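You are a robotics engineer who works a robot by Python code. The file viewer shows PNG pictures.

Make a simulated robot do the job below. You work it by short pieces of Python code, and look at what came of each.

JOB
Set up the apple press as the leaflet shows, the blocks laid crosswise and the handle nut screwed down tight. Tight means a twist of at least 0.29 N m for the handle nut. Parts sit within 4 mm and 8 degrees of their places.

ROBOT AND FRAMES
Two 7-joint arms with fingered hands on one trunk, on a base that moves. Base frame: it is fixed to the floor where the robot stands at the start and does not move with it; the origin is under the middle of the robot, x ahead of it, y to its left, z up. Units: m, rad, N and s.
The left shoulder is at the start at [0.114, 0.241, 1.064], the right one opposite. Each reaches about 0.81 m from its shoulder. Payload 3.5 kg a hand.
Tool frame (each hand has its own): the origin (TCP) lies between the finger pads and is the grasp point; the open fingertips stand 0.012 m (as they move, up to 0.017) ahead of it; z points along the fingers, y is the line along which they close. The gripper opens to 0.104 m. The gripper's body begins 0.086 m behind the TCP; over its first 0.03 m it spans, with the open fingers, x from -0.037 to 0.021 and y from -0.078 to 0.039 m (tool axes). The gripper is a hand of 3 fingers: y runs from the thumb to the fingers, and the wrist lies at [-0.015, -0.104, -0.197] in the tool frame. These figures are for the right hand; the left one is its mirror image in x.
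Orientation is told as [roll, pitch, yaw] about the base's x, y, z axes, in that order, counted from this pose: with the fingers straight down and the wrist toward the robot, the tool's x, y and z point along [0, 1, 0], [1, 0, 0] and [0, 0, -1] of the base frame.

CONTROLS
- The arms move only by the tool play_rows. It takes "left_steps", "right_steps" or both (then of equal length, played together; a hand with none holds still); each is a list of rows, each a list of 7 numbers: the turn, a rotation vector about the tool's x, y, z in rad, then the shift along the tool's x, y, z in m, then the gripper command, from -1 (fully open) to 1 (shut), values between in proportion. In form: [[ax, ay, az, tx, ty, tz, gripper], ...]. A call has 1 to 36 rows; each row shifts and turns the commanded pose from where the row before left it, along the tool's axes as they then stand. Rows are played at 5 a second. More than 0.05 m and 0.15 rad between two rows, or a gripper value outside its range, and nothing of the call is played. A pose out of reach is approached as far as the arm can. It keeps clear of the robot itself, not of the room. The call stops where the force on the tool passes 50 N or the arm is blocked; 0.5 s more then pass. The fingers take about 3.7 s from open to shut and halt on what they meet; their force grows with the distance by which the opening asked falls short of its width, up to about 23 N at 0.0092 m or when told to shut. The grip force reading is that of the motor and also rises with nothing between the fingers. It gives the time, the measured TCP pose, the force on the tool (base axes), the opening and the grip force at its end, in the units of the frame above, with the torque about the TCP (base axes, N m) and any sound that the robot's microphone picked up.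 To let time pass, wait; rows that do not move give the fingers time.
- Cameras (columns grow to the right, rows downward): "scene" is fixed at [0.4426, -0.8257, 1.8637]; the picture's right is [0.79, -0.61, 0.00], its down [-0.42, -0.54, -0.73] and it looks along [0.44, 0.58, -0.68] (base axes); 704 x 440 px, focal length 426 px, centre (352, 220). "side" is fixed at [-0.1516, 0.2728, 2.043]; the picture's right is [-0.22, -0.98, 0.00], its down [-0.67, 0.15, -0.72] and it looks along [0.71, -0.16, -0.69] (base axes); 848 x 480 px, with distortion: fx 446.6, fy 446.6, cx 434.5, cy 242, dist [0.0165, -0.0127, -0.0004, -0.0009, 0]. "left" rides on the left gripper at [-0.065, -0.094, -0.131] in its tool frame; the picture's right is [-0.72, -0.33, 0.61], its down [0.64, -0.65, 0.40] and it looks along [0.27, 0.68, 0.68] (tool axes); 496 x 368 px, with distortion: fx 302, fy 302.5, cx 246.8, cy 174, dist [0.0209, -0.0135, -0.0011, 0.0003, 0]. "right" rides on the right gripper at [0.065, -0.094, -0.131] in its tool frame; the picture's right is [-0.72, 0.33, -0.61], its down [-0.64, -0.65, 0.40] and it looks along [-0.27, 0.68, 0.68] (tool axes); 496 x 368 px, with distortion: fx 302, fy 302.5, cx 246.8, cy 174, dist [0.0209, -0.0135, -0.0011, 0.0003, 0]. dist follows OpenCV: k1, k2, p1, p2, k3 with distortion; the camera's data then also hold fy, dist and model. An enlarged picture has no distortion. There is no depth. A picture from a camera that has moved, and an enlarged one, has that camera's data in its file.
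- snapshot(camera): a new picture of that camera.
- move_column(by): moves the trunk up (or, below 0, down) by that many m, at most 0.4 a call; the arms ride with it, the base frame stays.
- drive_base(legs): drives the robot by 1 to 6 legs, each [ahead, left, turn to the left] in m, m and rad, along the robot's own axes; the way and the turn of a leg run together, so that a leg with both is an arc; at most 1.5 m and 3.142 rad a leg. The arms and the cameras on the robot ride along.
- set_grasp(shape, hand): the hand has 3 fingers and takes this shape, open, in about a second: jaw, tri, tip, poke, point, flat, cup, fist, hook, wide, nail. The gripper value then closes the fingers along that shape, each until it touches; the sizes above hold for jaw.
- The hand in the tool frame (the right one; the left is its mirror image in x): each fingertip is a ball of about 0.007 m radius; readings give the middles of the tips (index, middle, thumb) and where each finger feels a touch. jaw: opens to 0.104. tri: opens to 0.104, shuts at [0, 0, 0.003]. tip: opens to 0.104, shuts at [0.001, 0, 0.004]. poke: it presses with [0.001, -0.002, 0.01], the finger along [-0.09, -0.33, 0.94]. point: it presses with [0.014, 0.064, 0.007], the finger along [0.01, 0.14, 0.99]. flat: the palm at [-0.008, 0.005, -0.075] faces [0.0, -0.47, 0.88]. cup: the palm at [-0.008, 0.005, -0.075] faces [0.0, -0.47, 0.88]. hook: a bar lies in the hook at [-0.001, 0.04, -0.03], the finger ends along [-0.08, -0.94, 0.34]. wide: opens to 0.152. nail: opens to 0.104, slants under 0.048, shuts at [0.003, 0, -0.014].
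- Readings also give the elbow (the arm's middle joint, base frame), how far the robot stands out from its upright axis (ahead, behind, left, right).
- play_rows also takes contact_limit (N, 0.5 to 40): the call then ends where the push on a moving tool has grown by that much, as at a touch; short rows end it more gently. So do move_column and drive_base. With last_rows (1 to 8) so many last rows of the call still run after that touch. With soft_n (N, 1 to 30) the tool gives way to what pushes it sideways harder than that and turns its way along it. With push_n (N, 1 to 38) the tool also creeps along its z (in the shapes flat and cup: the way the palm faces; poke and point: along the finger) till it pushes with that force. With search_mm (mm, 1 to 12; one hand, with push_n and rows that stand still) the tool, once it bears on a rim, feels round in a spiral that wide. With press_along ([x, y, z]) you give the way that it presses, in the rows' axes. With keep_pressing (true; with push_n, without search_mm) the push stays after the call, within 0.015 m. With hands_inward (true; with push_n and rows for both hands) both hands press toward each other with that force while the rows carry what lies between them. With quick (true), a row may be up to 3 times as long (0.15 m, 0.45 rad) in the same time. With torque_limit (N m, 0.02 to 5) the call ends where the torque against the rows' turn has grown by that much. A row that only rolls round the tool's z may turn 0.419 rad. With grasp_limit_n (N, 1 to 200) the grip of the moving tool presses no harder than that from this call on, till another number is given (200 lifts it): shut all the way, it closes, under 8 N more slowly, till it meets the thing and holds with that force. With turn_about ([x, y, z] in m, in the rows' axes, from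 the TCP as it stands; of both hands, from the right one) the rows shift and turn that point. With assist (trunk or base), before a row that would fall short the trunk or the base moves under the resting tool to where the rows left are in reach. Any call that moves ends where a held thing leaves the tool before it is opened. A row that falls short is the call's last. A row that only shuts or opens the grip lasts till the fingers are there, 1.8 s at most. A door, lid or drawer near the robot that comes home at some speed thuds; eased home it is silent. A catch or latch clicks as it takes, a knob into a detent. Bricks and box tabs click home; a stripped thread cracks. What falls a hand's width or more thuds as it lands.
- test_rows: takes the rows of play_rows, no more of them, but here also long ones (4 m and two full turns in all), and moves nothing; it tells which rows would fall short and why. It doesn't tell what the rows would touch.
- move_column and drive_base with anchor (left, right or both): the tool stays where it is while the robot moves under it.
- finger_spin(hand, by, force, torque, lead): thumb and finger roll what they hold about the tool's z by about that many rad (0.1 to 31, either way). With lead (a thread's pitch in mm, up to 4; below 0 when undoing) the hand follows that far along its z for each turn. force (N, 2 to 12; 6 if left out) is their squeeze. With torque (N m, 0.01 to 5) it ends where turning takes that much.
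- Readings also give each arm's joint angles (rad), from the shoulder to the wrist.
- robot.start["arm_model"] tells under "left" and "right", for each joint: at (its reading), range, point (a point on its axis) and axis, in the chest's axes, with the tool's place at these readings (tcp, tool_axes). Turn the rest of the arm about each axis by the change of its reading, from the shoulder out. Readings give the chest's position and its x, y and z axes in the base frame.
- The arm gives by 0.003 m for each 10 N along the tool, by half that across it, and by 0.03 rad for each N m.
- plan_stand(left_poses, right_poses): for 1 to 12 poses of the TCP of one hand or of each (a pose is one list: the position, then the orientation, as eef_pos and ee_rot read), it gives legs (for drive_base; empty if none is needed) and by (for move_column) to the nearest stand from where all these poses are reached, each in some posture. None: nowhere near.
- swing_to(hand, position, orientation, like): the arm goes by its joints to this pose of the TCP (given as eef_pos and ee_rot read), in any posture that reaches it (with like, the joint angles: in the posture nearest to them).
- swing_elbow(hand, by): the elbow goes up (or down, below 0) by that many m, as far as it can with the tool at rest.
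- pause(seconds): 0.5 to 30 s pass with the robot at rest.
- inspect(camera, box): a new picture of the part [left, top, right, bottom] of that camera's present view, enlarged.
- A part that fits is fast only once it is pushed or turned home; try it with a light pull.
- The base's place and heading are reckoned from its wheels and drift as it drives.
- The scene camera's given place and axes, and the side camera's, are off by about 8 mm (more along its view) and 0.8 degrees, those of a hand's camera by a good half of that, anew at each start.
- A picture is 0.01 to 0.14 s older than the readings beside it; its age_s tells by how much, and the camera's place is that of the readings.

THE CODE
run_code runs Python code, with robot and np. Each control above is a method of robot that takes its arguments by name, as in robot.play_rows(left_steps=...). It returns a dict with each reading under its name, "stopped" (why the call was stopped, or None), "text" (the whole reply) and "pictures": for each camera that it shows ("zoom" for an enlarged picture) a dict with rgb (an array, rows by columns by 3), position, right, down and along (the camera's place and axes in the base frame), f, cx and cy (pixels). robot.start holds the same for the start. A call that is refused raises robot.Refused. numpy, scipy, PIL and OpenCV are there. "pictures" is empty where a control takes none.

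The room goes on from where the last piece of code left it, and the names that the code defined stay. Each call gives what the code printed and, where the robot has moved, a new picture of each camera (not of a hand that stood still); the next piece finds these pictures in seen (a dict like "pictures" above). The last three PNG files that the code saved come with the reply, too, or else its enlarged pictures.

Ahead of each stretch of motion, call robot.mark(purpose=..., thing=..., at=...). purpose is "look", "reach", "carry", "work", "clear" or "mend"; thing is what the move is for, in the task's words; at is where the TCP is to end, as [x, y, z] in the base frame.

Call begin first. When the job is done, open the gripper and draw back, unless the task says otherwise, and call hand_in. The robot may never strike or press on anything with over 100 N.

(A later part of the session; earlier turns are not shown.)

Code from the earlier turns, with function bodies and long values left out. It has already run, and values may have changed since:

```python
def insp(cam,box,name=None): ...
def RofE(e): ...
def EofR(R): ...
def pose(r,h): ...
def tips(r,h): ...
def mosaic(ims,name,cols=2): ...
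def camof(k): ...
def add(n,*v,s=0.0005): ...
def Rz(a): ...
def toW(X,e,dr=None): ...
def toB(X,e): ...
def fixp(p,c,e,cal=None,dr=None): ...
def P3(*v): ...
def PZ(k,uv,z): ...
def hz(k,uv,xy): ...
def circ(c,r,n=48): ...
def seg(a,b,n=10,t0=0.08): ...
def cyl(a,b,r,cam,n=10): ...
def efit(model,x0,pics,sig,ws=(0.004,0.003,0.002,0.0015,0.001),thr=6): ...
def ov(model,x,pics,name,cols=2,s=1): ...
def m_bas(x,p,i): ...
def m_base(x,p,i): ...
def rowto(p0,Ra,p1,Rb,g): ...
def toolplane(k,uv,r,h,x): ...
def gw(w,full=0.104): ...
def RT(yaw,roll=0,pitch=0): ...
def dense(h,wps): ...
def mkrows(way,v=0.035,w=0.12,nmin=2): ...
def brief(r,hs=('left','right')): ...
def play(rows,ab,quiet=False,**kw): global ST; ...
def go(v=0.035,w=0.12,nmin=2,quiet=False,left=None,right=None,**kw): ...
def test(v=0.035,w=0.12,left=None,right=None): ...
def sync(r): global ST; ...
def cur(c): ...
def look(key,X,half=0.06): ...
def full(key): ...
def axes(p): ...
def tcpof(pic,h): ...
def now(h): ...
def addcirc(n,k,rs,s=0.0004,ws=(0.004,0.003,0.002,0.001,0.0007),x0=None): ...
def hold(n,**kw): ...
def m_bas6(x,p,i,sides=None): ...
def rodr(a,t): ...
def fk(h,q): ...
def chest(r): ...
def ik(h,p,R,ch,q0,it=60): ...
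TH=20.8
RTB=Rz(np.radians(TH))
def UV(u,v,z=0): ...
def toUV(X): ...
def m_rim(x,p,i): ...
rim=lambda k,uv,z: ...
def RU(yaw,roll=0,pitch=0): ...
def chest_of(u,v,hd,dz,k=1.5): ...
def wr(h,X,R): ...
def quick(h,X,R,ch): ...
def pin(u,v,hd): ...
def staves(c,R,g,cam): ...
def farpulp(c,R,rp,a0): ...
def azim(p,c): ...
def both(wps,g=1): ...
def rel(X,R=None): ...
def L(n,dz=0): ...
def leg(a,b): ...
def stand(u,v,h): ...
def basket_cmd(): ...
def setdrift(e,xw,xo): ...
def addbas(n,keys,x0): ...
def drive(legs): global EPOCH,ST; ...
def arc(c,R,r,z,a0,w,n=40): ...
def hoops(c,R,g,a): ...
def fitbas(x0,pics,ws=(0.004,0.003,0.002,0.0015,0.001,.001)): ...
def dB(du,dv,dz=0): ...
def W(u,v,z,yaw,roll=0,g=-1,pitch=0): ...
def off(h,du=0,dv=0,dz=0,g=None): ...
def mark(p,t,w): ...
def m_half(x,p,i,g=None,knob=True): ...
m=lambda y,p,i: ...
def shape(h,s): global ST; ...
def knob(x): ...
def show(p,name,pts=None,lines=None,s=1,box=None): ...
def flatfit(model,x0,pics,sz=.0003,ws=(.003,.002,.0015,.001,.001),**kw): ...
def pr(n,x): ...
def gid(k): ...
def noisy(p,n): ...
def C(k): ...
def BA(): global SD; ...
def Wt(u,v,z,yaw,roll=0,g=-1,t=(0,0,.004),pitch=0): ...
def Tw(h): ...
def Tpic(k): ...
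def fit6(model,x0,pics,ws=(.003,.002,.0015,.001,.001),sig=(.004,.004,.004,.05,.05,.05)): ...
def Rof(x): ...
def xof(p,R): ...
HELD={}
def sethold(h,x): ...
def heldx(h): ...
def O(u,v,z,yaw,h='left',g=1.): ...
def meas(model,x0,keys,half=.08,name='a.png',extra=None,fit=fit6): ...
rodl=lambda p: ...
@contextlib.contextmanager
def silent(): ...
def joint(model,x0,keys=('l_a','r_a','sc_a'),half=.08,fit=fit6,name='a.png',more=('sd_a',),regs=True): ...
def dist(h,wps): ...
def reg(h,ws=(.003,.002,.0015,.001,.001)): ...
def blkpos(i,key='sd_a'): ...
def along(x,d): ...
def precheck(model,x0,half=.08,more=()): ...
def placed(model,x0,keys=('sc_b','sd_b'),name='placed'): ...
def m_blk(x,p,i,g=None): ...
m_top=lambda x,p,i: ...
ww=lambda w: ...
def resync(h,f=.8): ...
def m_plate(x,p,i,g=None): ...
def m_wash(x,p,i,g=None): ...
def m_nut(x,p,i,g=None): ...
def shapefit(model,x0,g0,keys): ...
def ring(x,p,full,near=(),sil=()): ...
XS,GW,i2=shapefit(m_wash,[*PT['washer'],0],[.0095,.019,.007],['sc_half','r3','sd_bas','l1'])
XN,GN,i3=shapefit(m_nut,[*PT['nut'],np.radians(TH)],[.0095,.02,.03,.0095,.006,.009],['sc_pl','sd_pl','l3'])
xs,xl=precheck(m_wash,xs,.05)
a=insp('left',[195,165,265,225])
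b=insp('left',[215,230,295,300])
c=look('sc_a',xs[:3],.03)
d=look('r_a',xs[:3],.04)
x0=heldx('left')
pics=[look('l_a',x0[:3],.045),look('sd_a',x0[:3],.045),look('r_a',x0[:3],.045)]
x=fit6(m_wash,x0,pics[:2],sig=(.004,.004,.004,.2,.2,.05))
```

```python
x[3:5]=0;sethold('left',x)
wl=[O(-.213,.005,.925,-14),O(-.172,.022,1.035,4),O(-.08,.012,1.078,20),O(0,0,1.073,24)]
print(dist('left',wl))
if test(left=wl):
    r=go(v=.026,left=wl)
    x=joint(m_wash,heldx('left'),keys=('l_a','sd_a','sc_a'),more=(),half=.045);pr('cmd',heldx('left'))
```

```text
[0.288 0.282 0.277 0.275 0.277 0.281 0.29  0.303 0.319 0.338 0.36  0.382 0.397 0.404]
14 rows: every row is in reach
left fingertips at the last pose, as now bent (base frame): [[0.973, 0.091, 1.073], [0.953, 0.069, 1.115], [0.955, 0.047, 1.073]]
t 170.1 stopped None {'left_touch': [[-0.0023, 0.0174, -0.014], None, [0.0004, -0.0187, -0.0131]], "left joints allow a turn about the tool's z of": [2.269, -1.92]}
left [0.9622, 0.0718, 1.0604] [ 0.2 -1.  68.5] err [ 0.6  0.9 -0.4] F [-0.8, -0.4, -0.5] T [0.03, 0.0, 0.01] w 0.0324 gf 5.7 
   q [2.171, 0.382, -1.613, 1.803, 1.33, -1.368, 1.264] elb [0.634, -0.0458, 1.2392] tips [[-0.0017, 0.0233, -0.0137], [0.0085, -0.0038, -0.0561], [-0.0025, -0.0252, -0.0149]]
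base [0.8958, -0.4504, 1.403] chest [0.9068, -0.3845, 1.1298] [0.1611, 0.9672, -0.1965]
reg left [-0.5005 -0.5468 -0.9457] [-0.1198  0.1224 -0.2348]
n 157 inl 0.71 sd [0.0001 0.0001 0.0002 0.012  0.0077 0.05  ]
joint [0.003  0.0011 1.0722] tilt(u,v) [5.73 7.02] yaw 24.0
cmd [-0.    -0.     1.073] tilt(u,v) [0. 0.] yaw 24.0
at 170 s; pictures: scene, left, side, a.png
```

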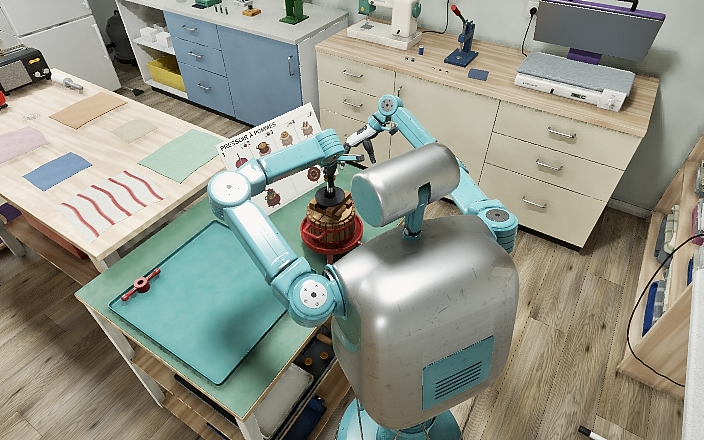

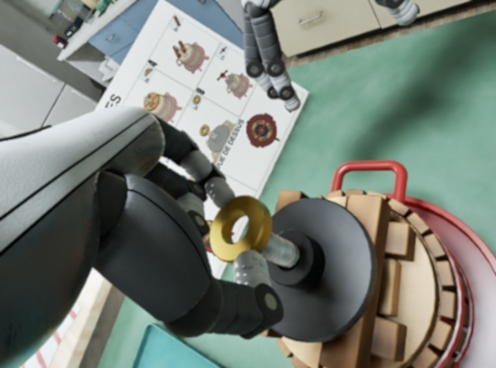

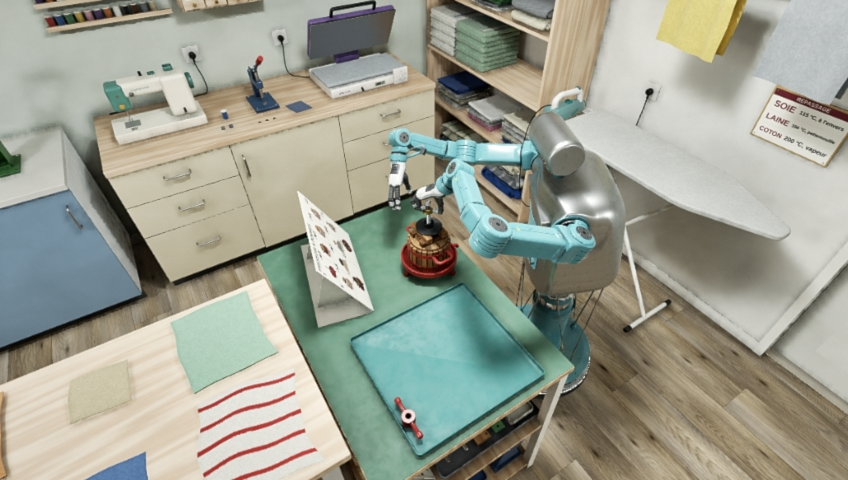

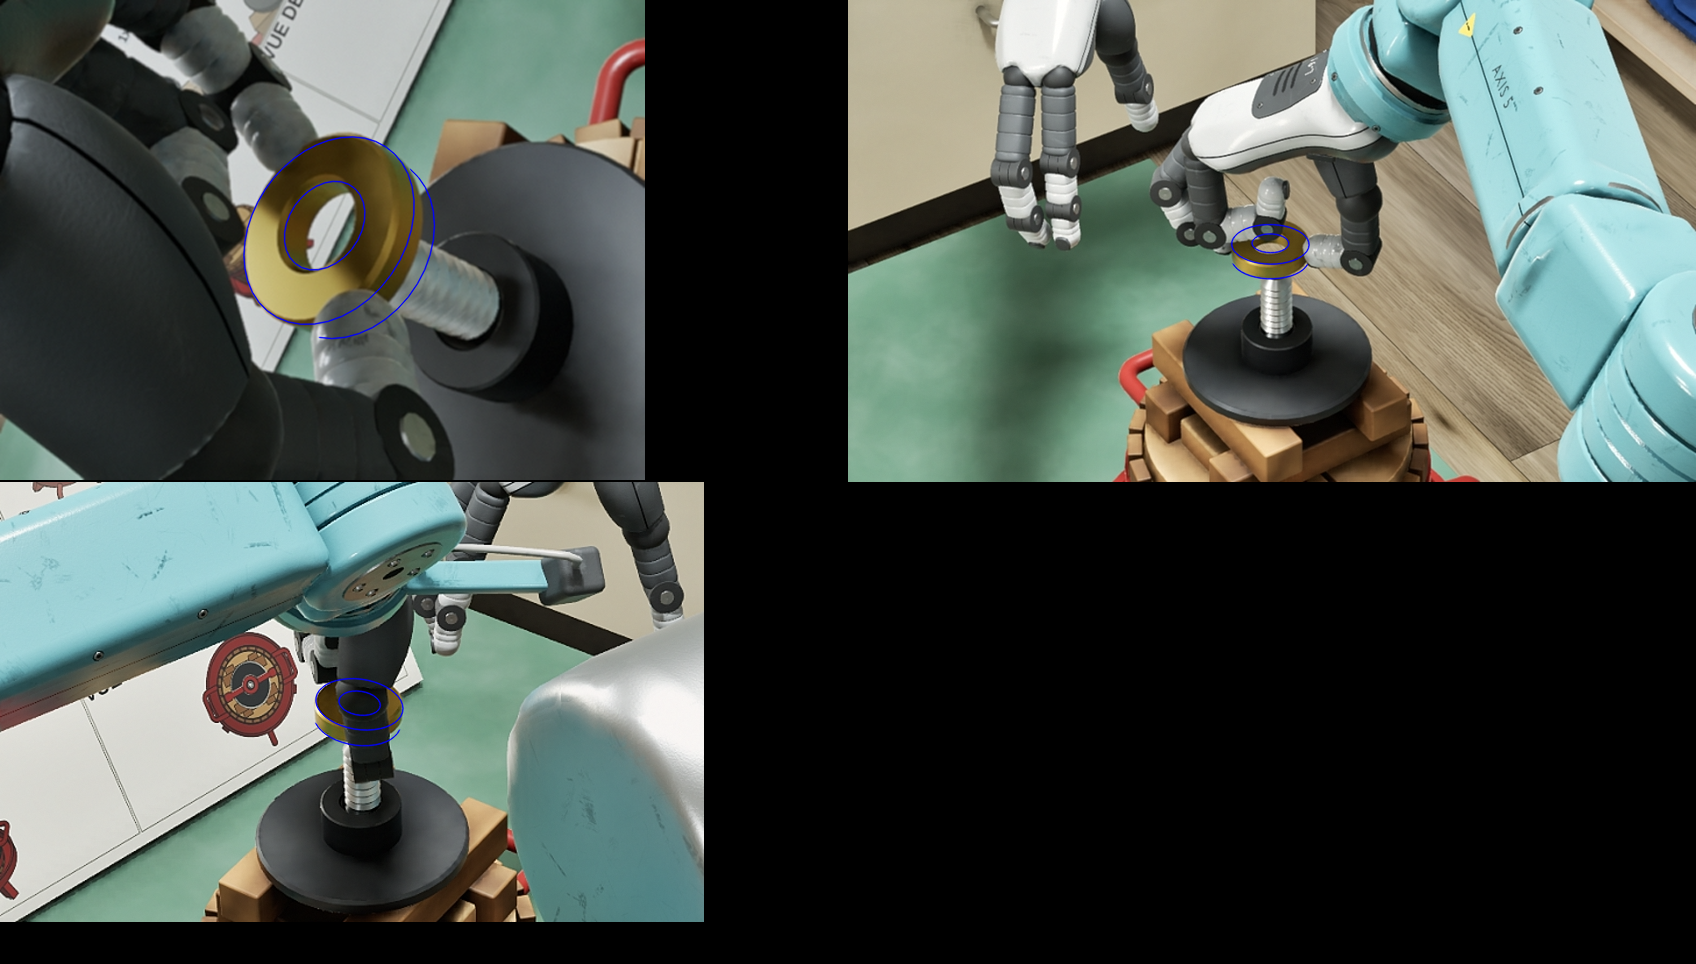

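```python
GW[2]=.008
x0=heldx('left');x0[:3]+=RTB@[.002,.001,0]
pics=[C(k) for k in('l_a','sd_a','sc_a')]
xf=flatfit(m_wash,x0,pics[1:],sz=.003,ws=(.002,.001,.001));pr('fixed',xf)
x6=fit6(m_wash,xf,pics[1:],ws=(.001,.001));pr('fixed6',x6)
x=flatfit(m_wash,xf,pics[:1],sz=.002,ws=(.002,.001,.001));pr('left',x)
x6=fit6(m_wash,x,pics[:1],ws=(.001,.0007));pr('left6',x6)
mosaic([show(pics[0],None,None,m_wash(x6,pics[0],0)+rodl(pics[0]),s=1.3)]+[show(p,None,None,m_wash(xf,p,0)+rodl(p)) for p in pics[1:]],'a.png')
```

```text
n 115 inl 0.84 sd [0.0002 0.0001 0.0001 0.05  ]
fixed [0.0029 0.0016 1.0734] tilt(u,v) [0. 0.] yaw 24.0
n 115 inl 0.8 sd [0.0002 0.0001 0.0001 0.0109 0.0097 0.05  ]
fixed6 [0.0029 0.0016 1.0734] tilt(u,v) [0.46 0.26] yaw 24.0
n 74 inl 0.78 sd [0.0002 0.0006 0.0006 0.05  ]
left [0.0024 0.0021 1.0731] tilt(u,v) [0. 0.] yaw 24.0
n 73 inl 0.9 sd [0.0001 0.0007 0.0007 0.0116 0.0153 0.05  ]
left6 [0.0026 0.0027 1.0724] tilt(u,v) [0.45 2.32] yaw 24.0
at 170 s; pictures: a.png
```

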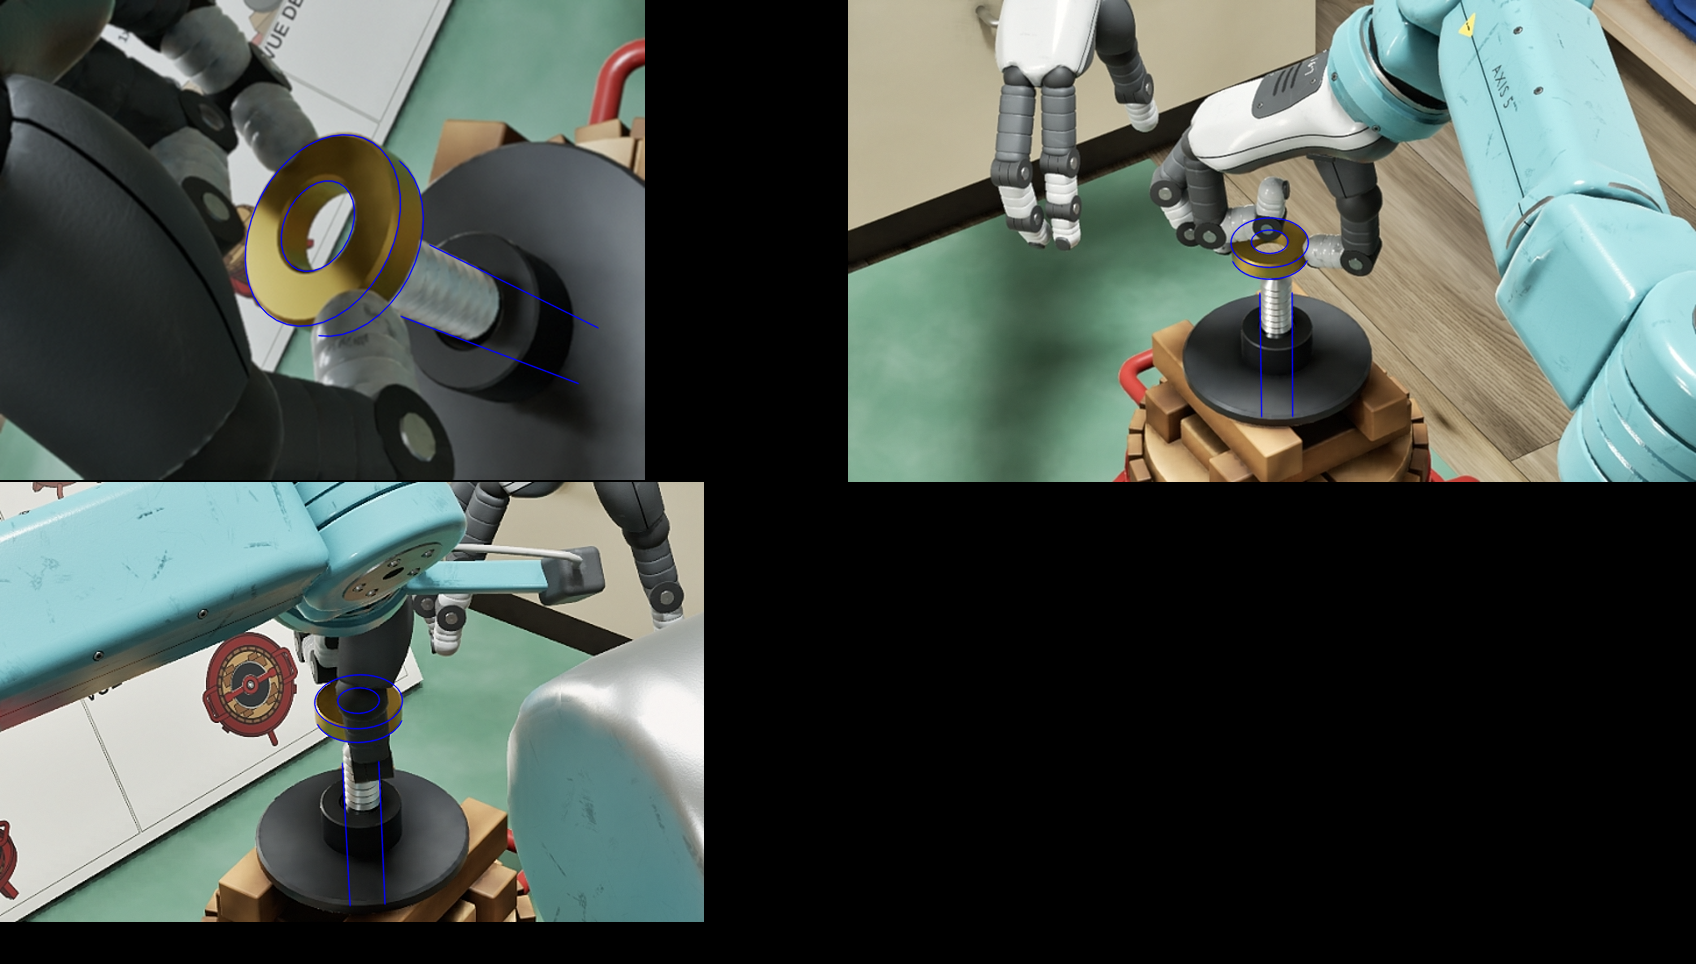

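```python
sethold('left',xf)
r=go(v=.006,left=[O(0,-.0003,1.066,24),O(0,-.0003,1.029,24)],contact_limit=2)
x=joint(m_wash,heldx('left'),keys=('sd_a','sc_a'),more=('l_a','r_a'),half=.045,fit=lambda m,x,p:flatfit(m,x,p,sz=.003));pr('cmd',heldx('left'))
```

```text
t 172.6 stopped stopped in row 10 (left hand): the force on the tool changed by as much as was asked; the commanded pose now lies on the row's line, as far along as the tool got {'left_touch': [[-0.0023, 0.0178, -0.0139], None, [-0.0009, -0.0188, -0.0135]], "left joints allow a turn about the tool's z of": [2.443, -2.094], 'stopped in row 10 (left hand)': "the force on the tool changed by as much as was asked; the commanded pose now lies on the row's line, as far along as the tool got"}
left [0.9608, 0.0694, 1.0214] [ 0.1 -1.  68.4] err [1.2 1.4 5. ] F [1.0, 0.9, -1.2] T [0.0, -0.01, 0.02] w 0.0323 gf 5.1 
   q [2.101, 0.4, -1.649, 1.871, 1.237, -1.339, 1.33] elb [0.6288, -0.0417, 1.2189] tips [[-0.0017, 0.0233, -0.0137], [0.0087, -0.0029, -0.0568], [-0.0025, -0.0252, -0.0149]]
base [0.8958, -0.4504, 1.403] chest [0.9065, -0.3844, 1.1298] [0.1612, 0.9672, -0.1966]
n 114 inl 0.63 sd [0.0002 0.0001 0.0002 0.05  ]
joint [ 0.0004 -0.      1.0341] tilt(u,v) [0. 0.] yaw 24.17
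cmd [0.0016 0.0005 1.034 ] tilt(u,v) [-0.2   0.04] yaw 24.17
at 173 s; pictures: scene, left, side, a.png
```

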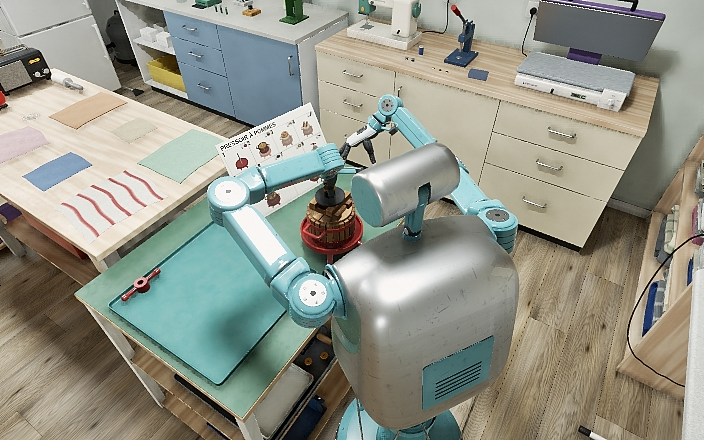

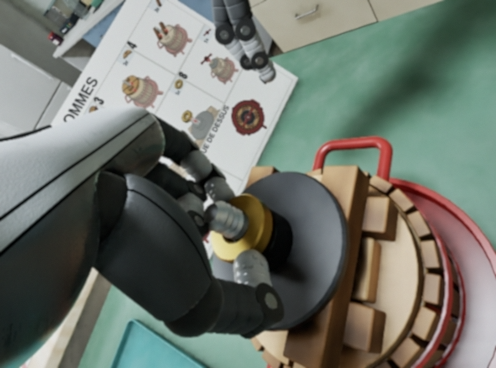

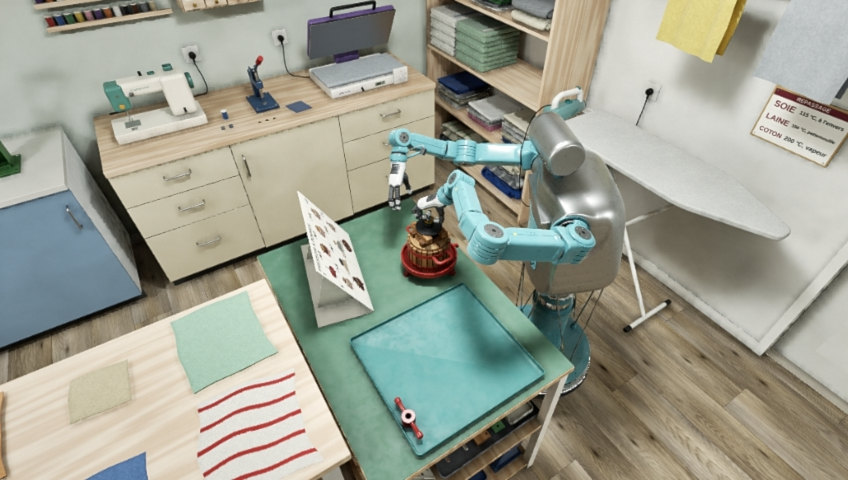

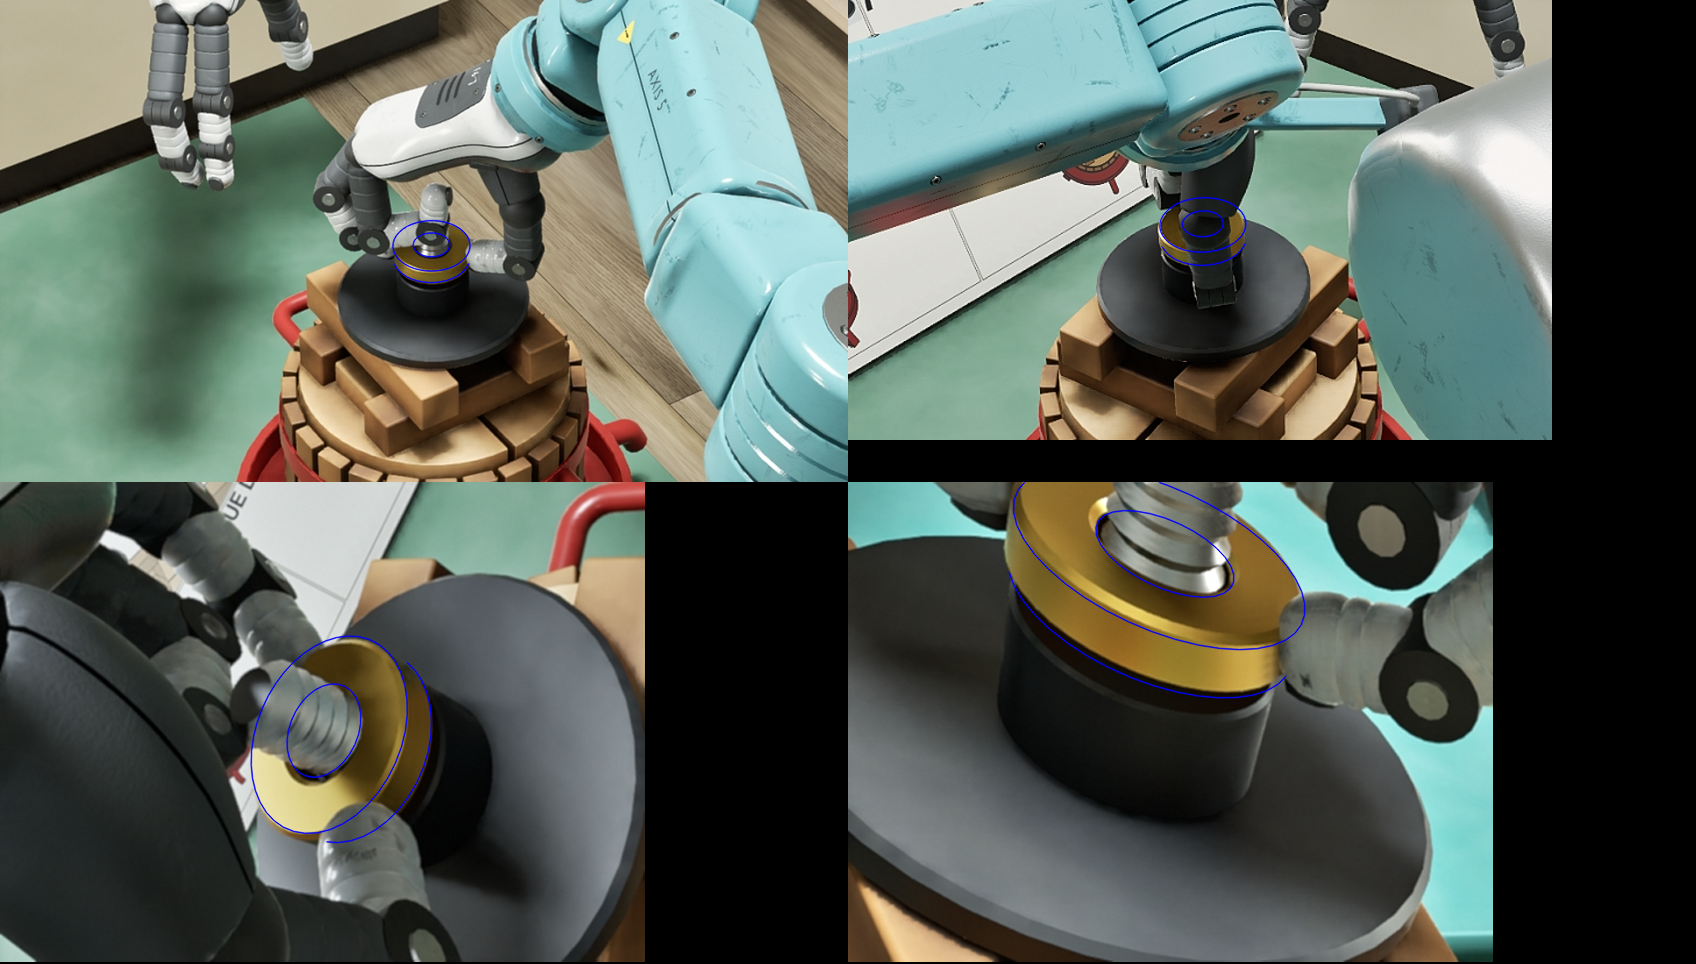

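```python
XN=flatfit(m_nut,XN,[look('sd_a',XN[:3],.08),look('sc_a',XN[:3],.08)]);pr('nut',XN);gn=toUV(XN[:3]);yn=np.degrees(XN[5])-TH+90
mark('clear','washer',off('left',-.06,.04,.05))
go(v=.002,nmin=4,left=[off('left',0,0,.003,gw(.046))],quiet=True)
wl=[off('left',-.002,.002,.022),W(-.045,.04,1.058,47,0,gw(.05)),W(-.16,.13,1.03,58,0,gw(.06)),W(-.36,.28,.945,78,0,gw(.08)),Wt(gn[0]+.012,gn[1]-.012,.88,yn,0,gw(.095)),Wt(gn[0],gn[1],.868,yn,0,gw(.1))]
print(dist('left',wl))
if test(left=wl):
    mark('reach','handle nut',Wt(gn[0],gn[1],.826,yn));r=go(left=wl,quiet=True)
    shape('left','tri')
    r=go(v=.003,nmin=7,left=[off('left',0,0,-.018,gw(.054))])
    xs_=placed(m_wash,np.r_[UV(0,0,1.029),0,0,0])
    xs,xl=precheck(m_nut,XN,.08,more=('r_b','sd_b'))
```

```text
n 287 inl 0.79 sd [0.0001 0.0001 0.0001 0.0011]
nut [-0.4836  0.3783  0.8339] tilt(u,v) [0. 0.] yaw 0.28
[0.396 0.397 0.393 0.385 0.378 0.373 0.369 0.369 0.371 0.375 0.381 0.39  0.401 0.414 0.429 0.446 0.463 0.483 0.505 0.521 0.528]
21 rows: every row is in reach
left fingertips at the last pose, as now bent (base frame): [[0.357, 0.251, 0.887], [0.362, 0.216, 0.92], [0.382, 0.195, 0.887]]
tri [[-0.0078, 0.0584, 0.0026], [0.0092, 0.056, 0.0054], [-0.0003, -0.0589, 0.0022]] 0.0952
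t 183.5 stopped None {"left joints allow a turn about the tool's z of": [0.698, -1.222]}
left [0.369, 0.2236, 0.855] [  0.1  -0.5 113.6] err [0.9 0.5 1. ] F [-0.6, -0.2, 0.4] T [0.0, 0.0, -0.01] w 0.0536 gf 0.0 
   q [1.752, 1.21, -1.84, 1.061, 1.339, -0.745, 0.613] elb [0.425, -0.1497, 1.1166] tips [[-0.009, 0.0337, 0.0041], [0.0088, 0.0342, 0.0042], [0.0002, -0.0346, 0.0035]]
base [0.8958, -0.4504, 1.403] chest [0.9063, -0.3843, 1.131] [0.1612, 0.9673, -0.1959]
n 170 inl 0.78 sd [0.0001 0.0001 0.0001 0.05  ]
placed [-0.0001 -0.0005  1.0293] tilt(u,v) [0. 0.] yaw -20.8
n 116 inl 0.78 sd [0.0002 0.0001 0.0003 0.0029]
n 117 inl 0.8 sd [0.0003 0.0003 0.0006 0.0028]
side [-0.4836  0.3781  0.8339] tilt(u,v) [0. 0.] yaw 0.05
left [-0.4837  0.3785  0.8321] tilt(u,v) [0. 0.] yaw 0.11
tcp read [-0.4842  0.3798  0.8553] cmd [-0.4836  0.3783  0.854 ] obj in tool [-0.0005 -0.0016  0.0232]
at 184 s; pictures: scene, left, side, a.png
```

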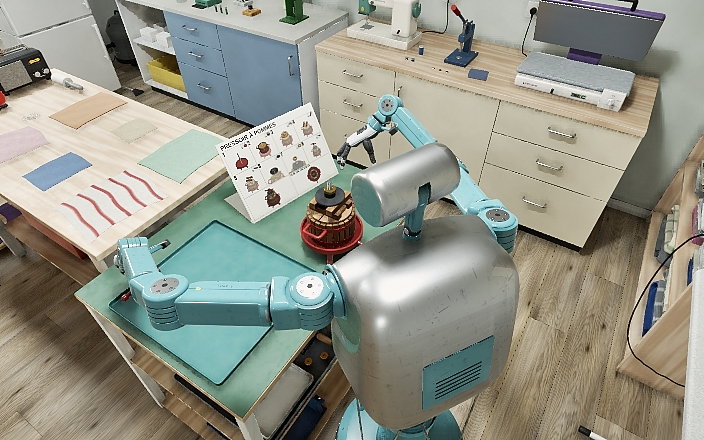

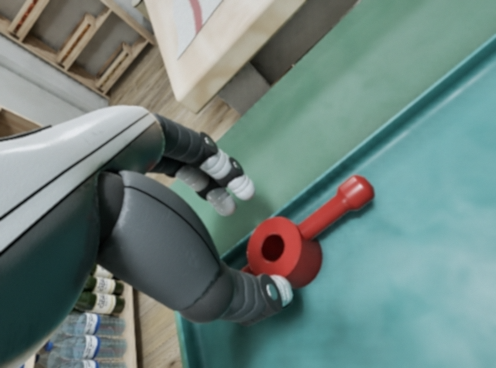

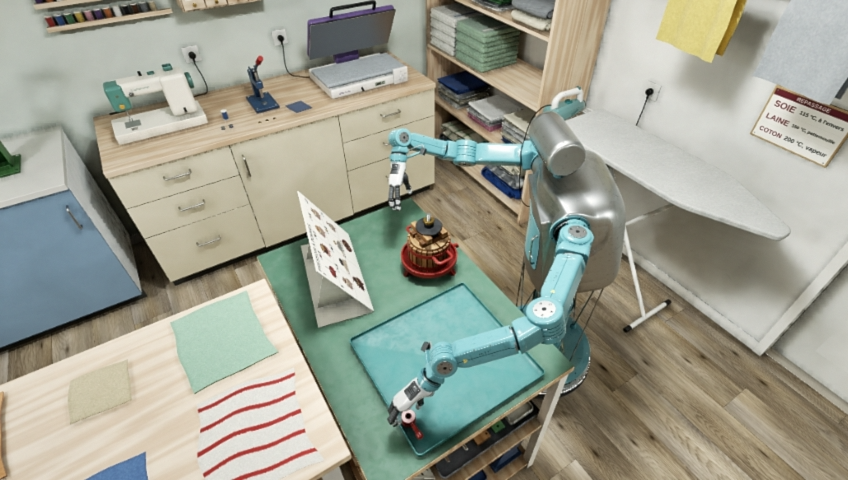

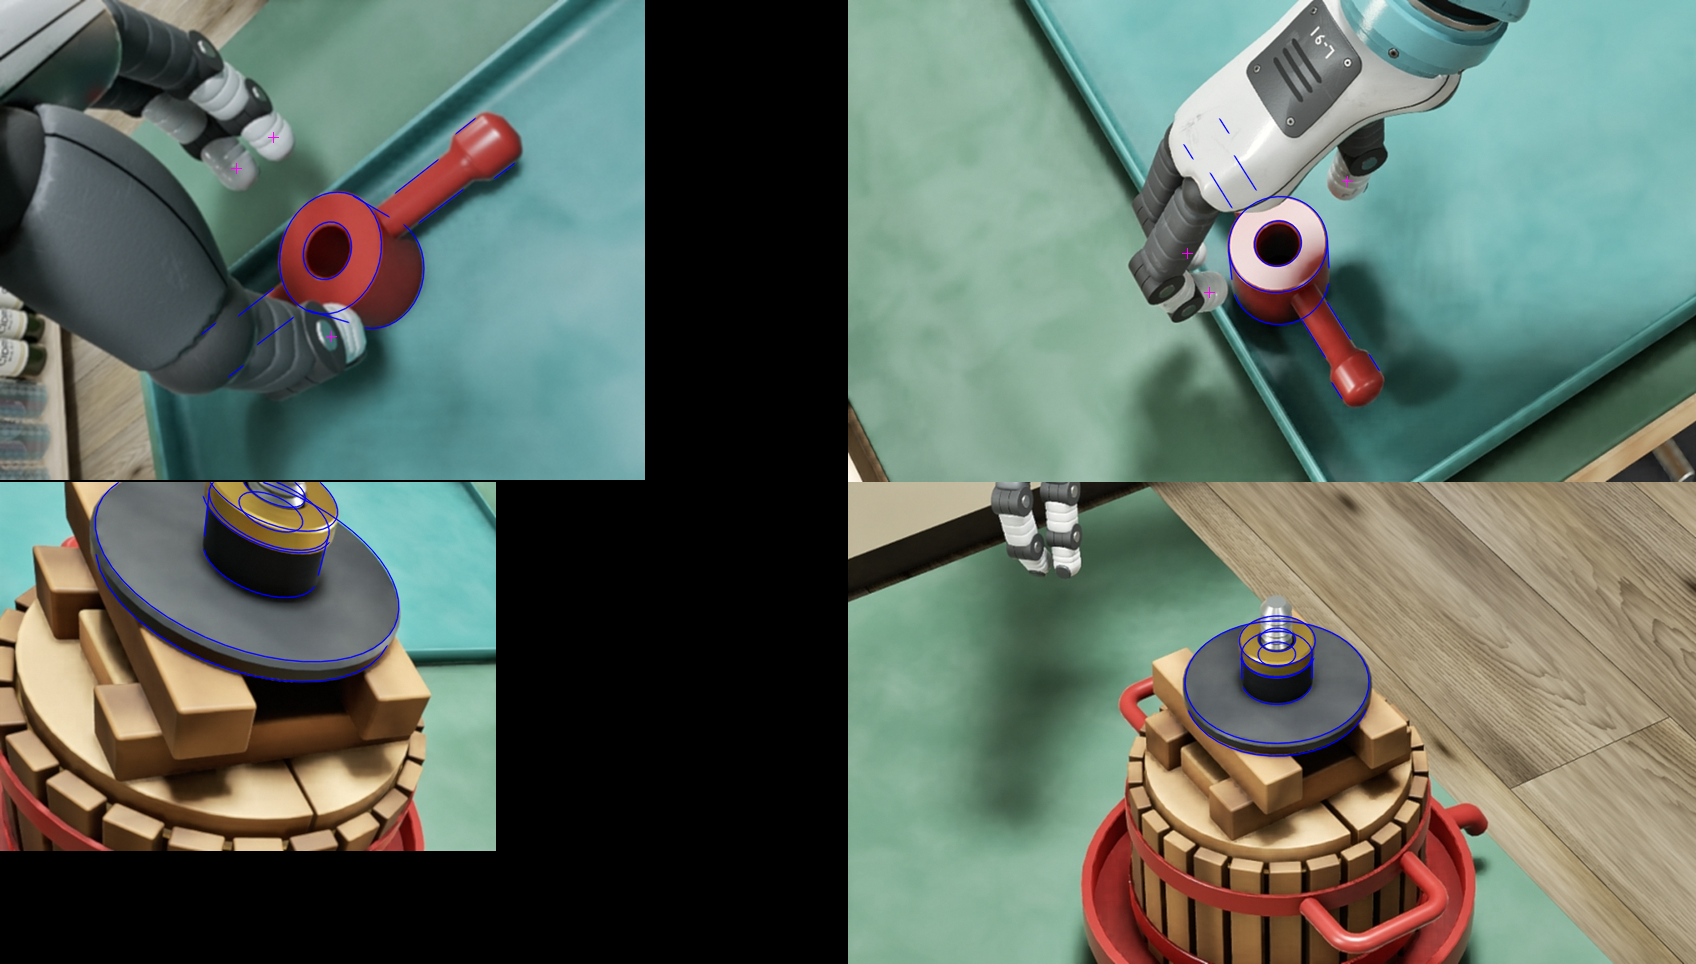

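```python
r=go(v=.012,left=[off('left',.0004,-.0015,-.009,gw(.052)),off('left',.0004,-.0018,-.026,gw(.047))],quiet=True)
r=hold(1,left=1.0,grasp_limit_n=14)
sethold('left',XN)
wl=[off('left',.002,-.004,.028),O(-.34,.275,.965,6),O(-.15,.115,1.08,15),O(-.05,.035,1.102,19),O(0,0,1.096,20)]
print(dist('left',wl))
if len([t for t in r.get('left_touch',[]) if t])==3 and r['left_grip_width']>.028 and test(left=wl):
    mark('carry','handle nut',O(0,0,1.078,20));r=go(v=.032,left=wl)
    x=joint(m_nut,heldx('left')+[.002,.002,0,0,0,0],keys=('l_a','sd_a','sc_a'),more=(),half=.07);pr('cmd',heldx('left'))
```

```text
t 186.4 stopped None {'left_mean force': [-0.86, 1.23, 0.94], 'left_touch': [[-0.0121, 0.0281, 0.0122], [0.0065, 0.0183, 0.004], [-0.0013, -0.0184, 0.0029]], 'right_mean force': [-0.15, 0.16, 0.09], "left joints allow a turn about the tool's z of": [0.175, -1.047]}
left [0.3691, 0.2243, 0.8303] [  0.1  -0.5 113.7] err [-0.1  2.7  2.3] F [-1.1, 2.0, 0.5] T [0.08, 0.05, 0.04] w 0.035 gf 10.7 
   q [1.684, 1.187, -1.843, 1.031, 1.337, -0.679, 0.637] elb [0.4269, -0.1461, 1.1066] tips [[-0.0076, 0.0275, 0.004], [0.0095, 0.0232, 0.0048], [-0.0006, -0.0238, 0.0033]]
base [0.8958, -0.4504, 1.403] chest [0.9062, -0.3842, 1.131] [0.1612, 0.9673, -0.196]
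[0.529 0.519 0.499 0.479 0.461 0.444 0.43  0.418 0.408 0.4   0.396 0.394 0.395 0.399 0.406 0.416 0.428 0.443 0.46  0.478 0.49  0.495]
22 rows: every row is in reach
left fingertips at the last pose, as now bent (base frame): [[0.951, 0.093, 1.086], [0.941, 0.079, 1.086], [0.981, 0.051, 1.087]]
t 191.7 stopped None {'left_touch': [[-0.0061, 0.0193, 0.004], [0.0077, 0.0178, 0.0035], [-0.001, -0.0189, 0.0035]], "left joints allow a turn about the tool's z of": [3.316, -0.698]}
left [0.9644, 0.0679, 1.0887] [  0.   -0.2 133.2] err [ 0.2 -0.9 -1.4] F [-0.1, -0.2, -3.1] T [-0.03, 0.01, 0.02] w 0.0311 gf 14.2 
   q [2.361, -0.037, -1.805, 1.318, 1.663, -1.866, 2.115] elb [0.7536, -0.0826, 1.2863] tips [[-0.0075, 0.0239, 0.0034], [0.0093, 0.0235, 0.0035], [-0.0006, -0.0238, 0.0033]]
base [0.8958, -0.4504, 1.403] chest [0.9066, -0.384, 1.1291] [0.1611, 0.9671, -0.1969]
reg left [-0.6867  2.4292 -1.5913] [-0.0409 -0.0825  0.0637]
n 371 inl 0.82 sd [0.0001 0.0001 0.0001 0.0043 0.0041 0.0013]
joint [0.0011 0.0002 1.0926] tilt(u,v) [ 0.17 -0.57] yaw 22.86
cmd [-0.     0.     1.096] tilt(u,v) [0. 0.] yaw 20.0
at 192 s; pictures: scene, left, side, a.png
```

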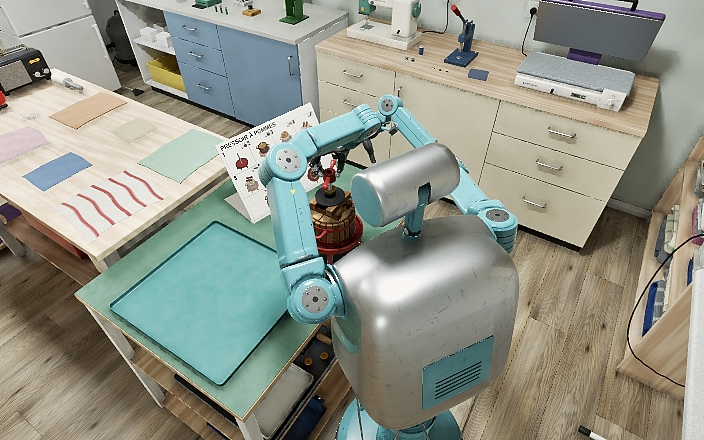

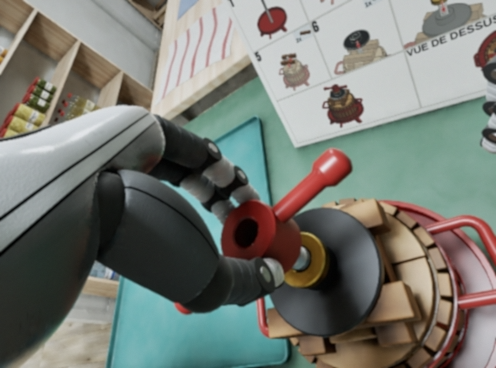

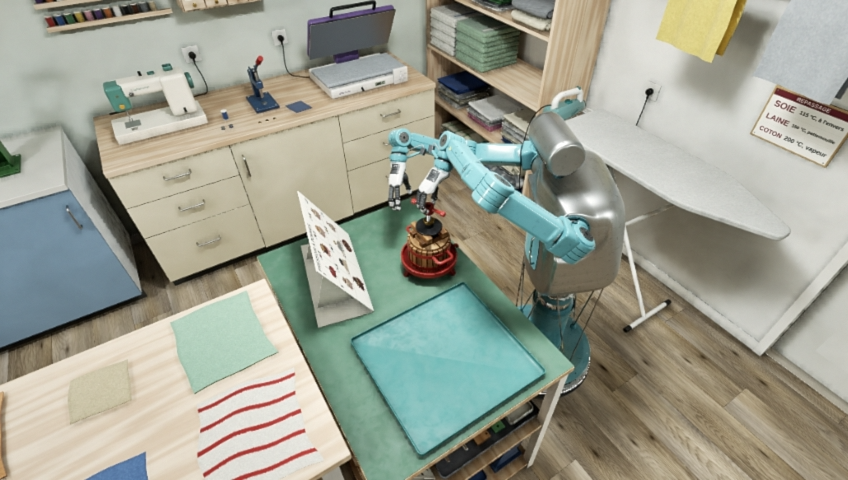

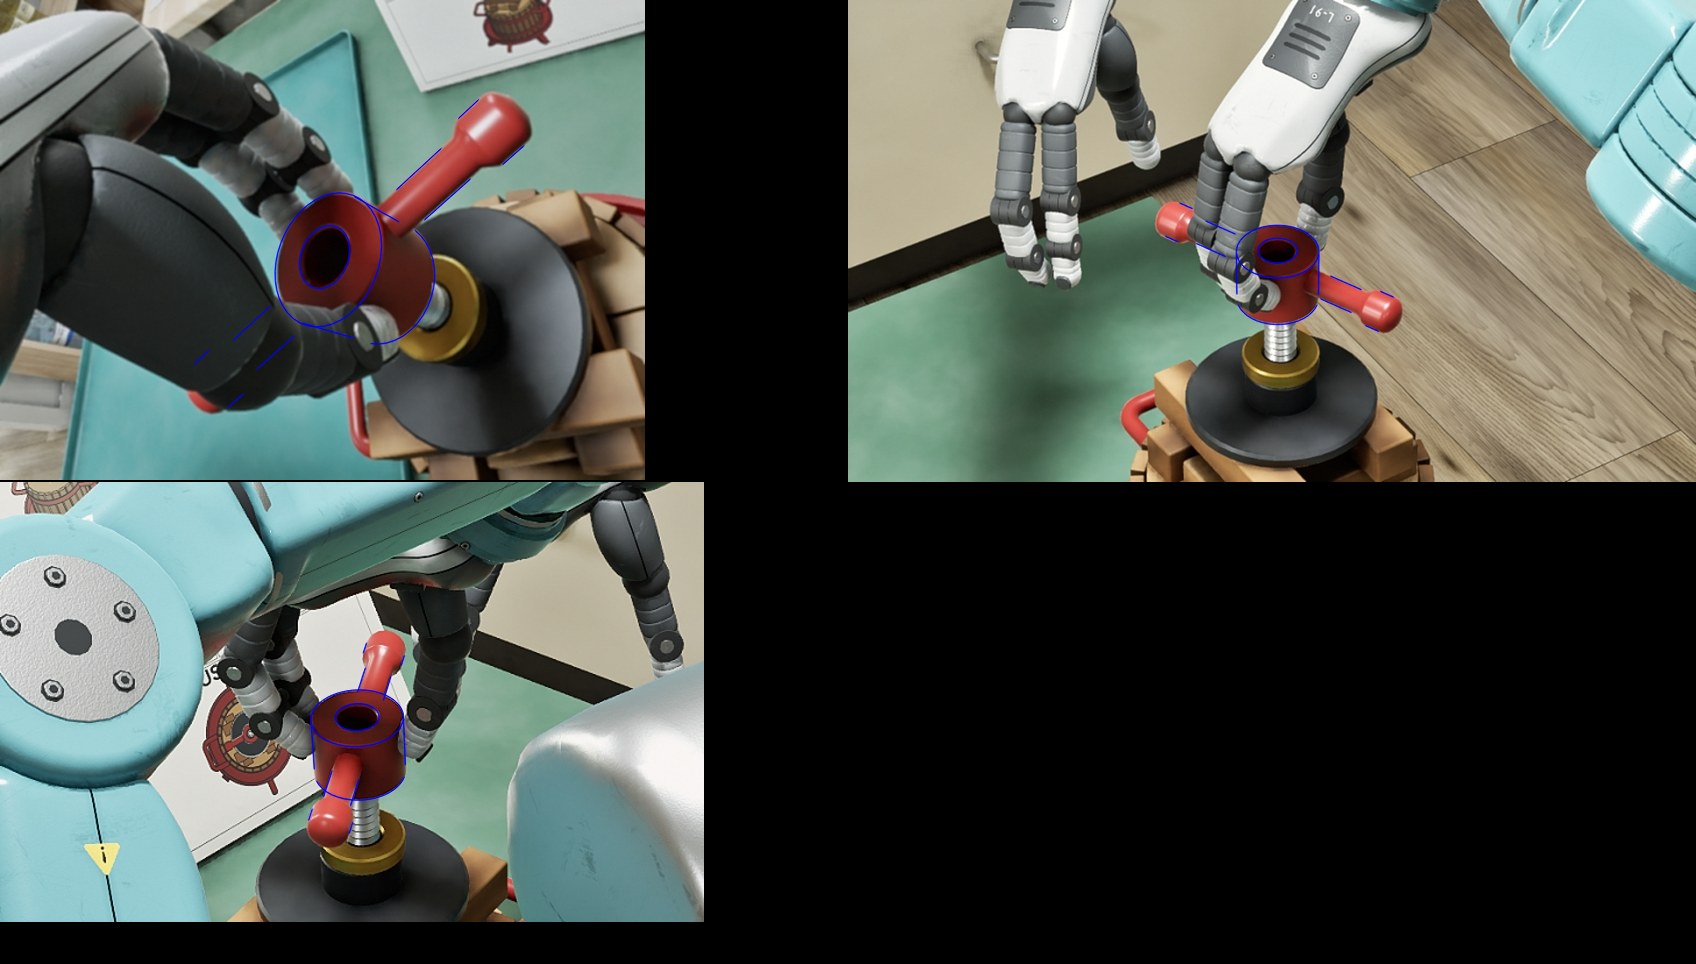

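```python
x[3:5]*=.6;sethold('left',x)
r=go(v=.004,left=[O(0,-.0002,1.087,23),O(0,-.0002,1.06,23)],contact_limit=4)
x=joint(m_nut,heldx('left'),keys=('l_a','sd_a','sc_a'),more=('r_a',),half=.07);pr('cmd',heldx('left'));print(HELD['left'][0])
```

```text
t 193.6 stopped stopped in row 7 (left hand): the force on the tool changed by as much as was asked; the commanded pose now lies on the row's line, as far along as the tool got {'left_touch': [[-0.0071, 0.0195, 0.0039], [0.008, 0.0182, 0.0036], [-0.001, -0.0183, 0.003]], "left joints allow a turn about the tool's z of": [3.491, -0.698], 'stopped in row 7 (left hand)': "the force on the tool changed by as much as was asked; the commanded pose now lies on the row's line, as far along as the tool got"}
left [0.9624, 0.0664, 1.0741] [  0.4  -0.1 133.4] err [-0.9 -1.6 16.6] F [0.0, 0.0, -2.8] T [0.02, -0.01, 0.01] w 0.0323 gf 14.3 
   q [2.3, -0.024, -1.772, 1.347, 1.613, -1.89, 2.149] elb [0.7487, -0.0701, 1.2739] tips [[-0.0075, 0.0239, 0.0034], [0.0089, 0.0231, 0.0039], [-0.0006, -0.0238, 0.0033]]
base [0.8958, -0.4504, 1.403] chest [0.9064, -0.3843, 1.1294] [0.1611, 0.9672, -0.1963]
reg left [-0.6335  2.2003 -1.518 ] [-0.1008 -0.0771  0.1994]
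n 367 inl 0.81 sd [0.0001 0.0001 0.0001 0.0042 0.0041 0.0013]
joint [ 0.0003 -0.0005  1.0757] tilt(u,v) [0.65 0.07] yaw 22.75
cmd [-0.0014 -0.0013  1.0766] tilt(u,v) [0.02 0.06] yaw 22.66
[-0.0007  0.0016 -0.0025]
at 194 s; pictures: scene, left, side, a.png
```

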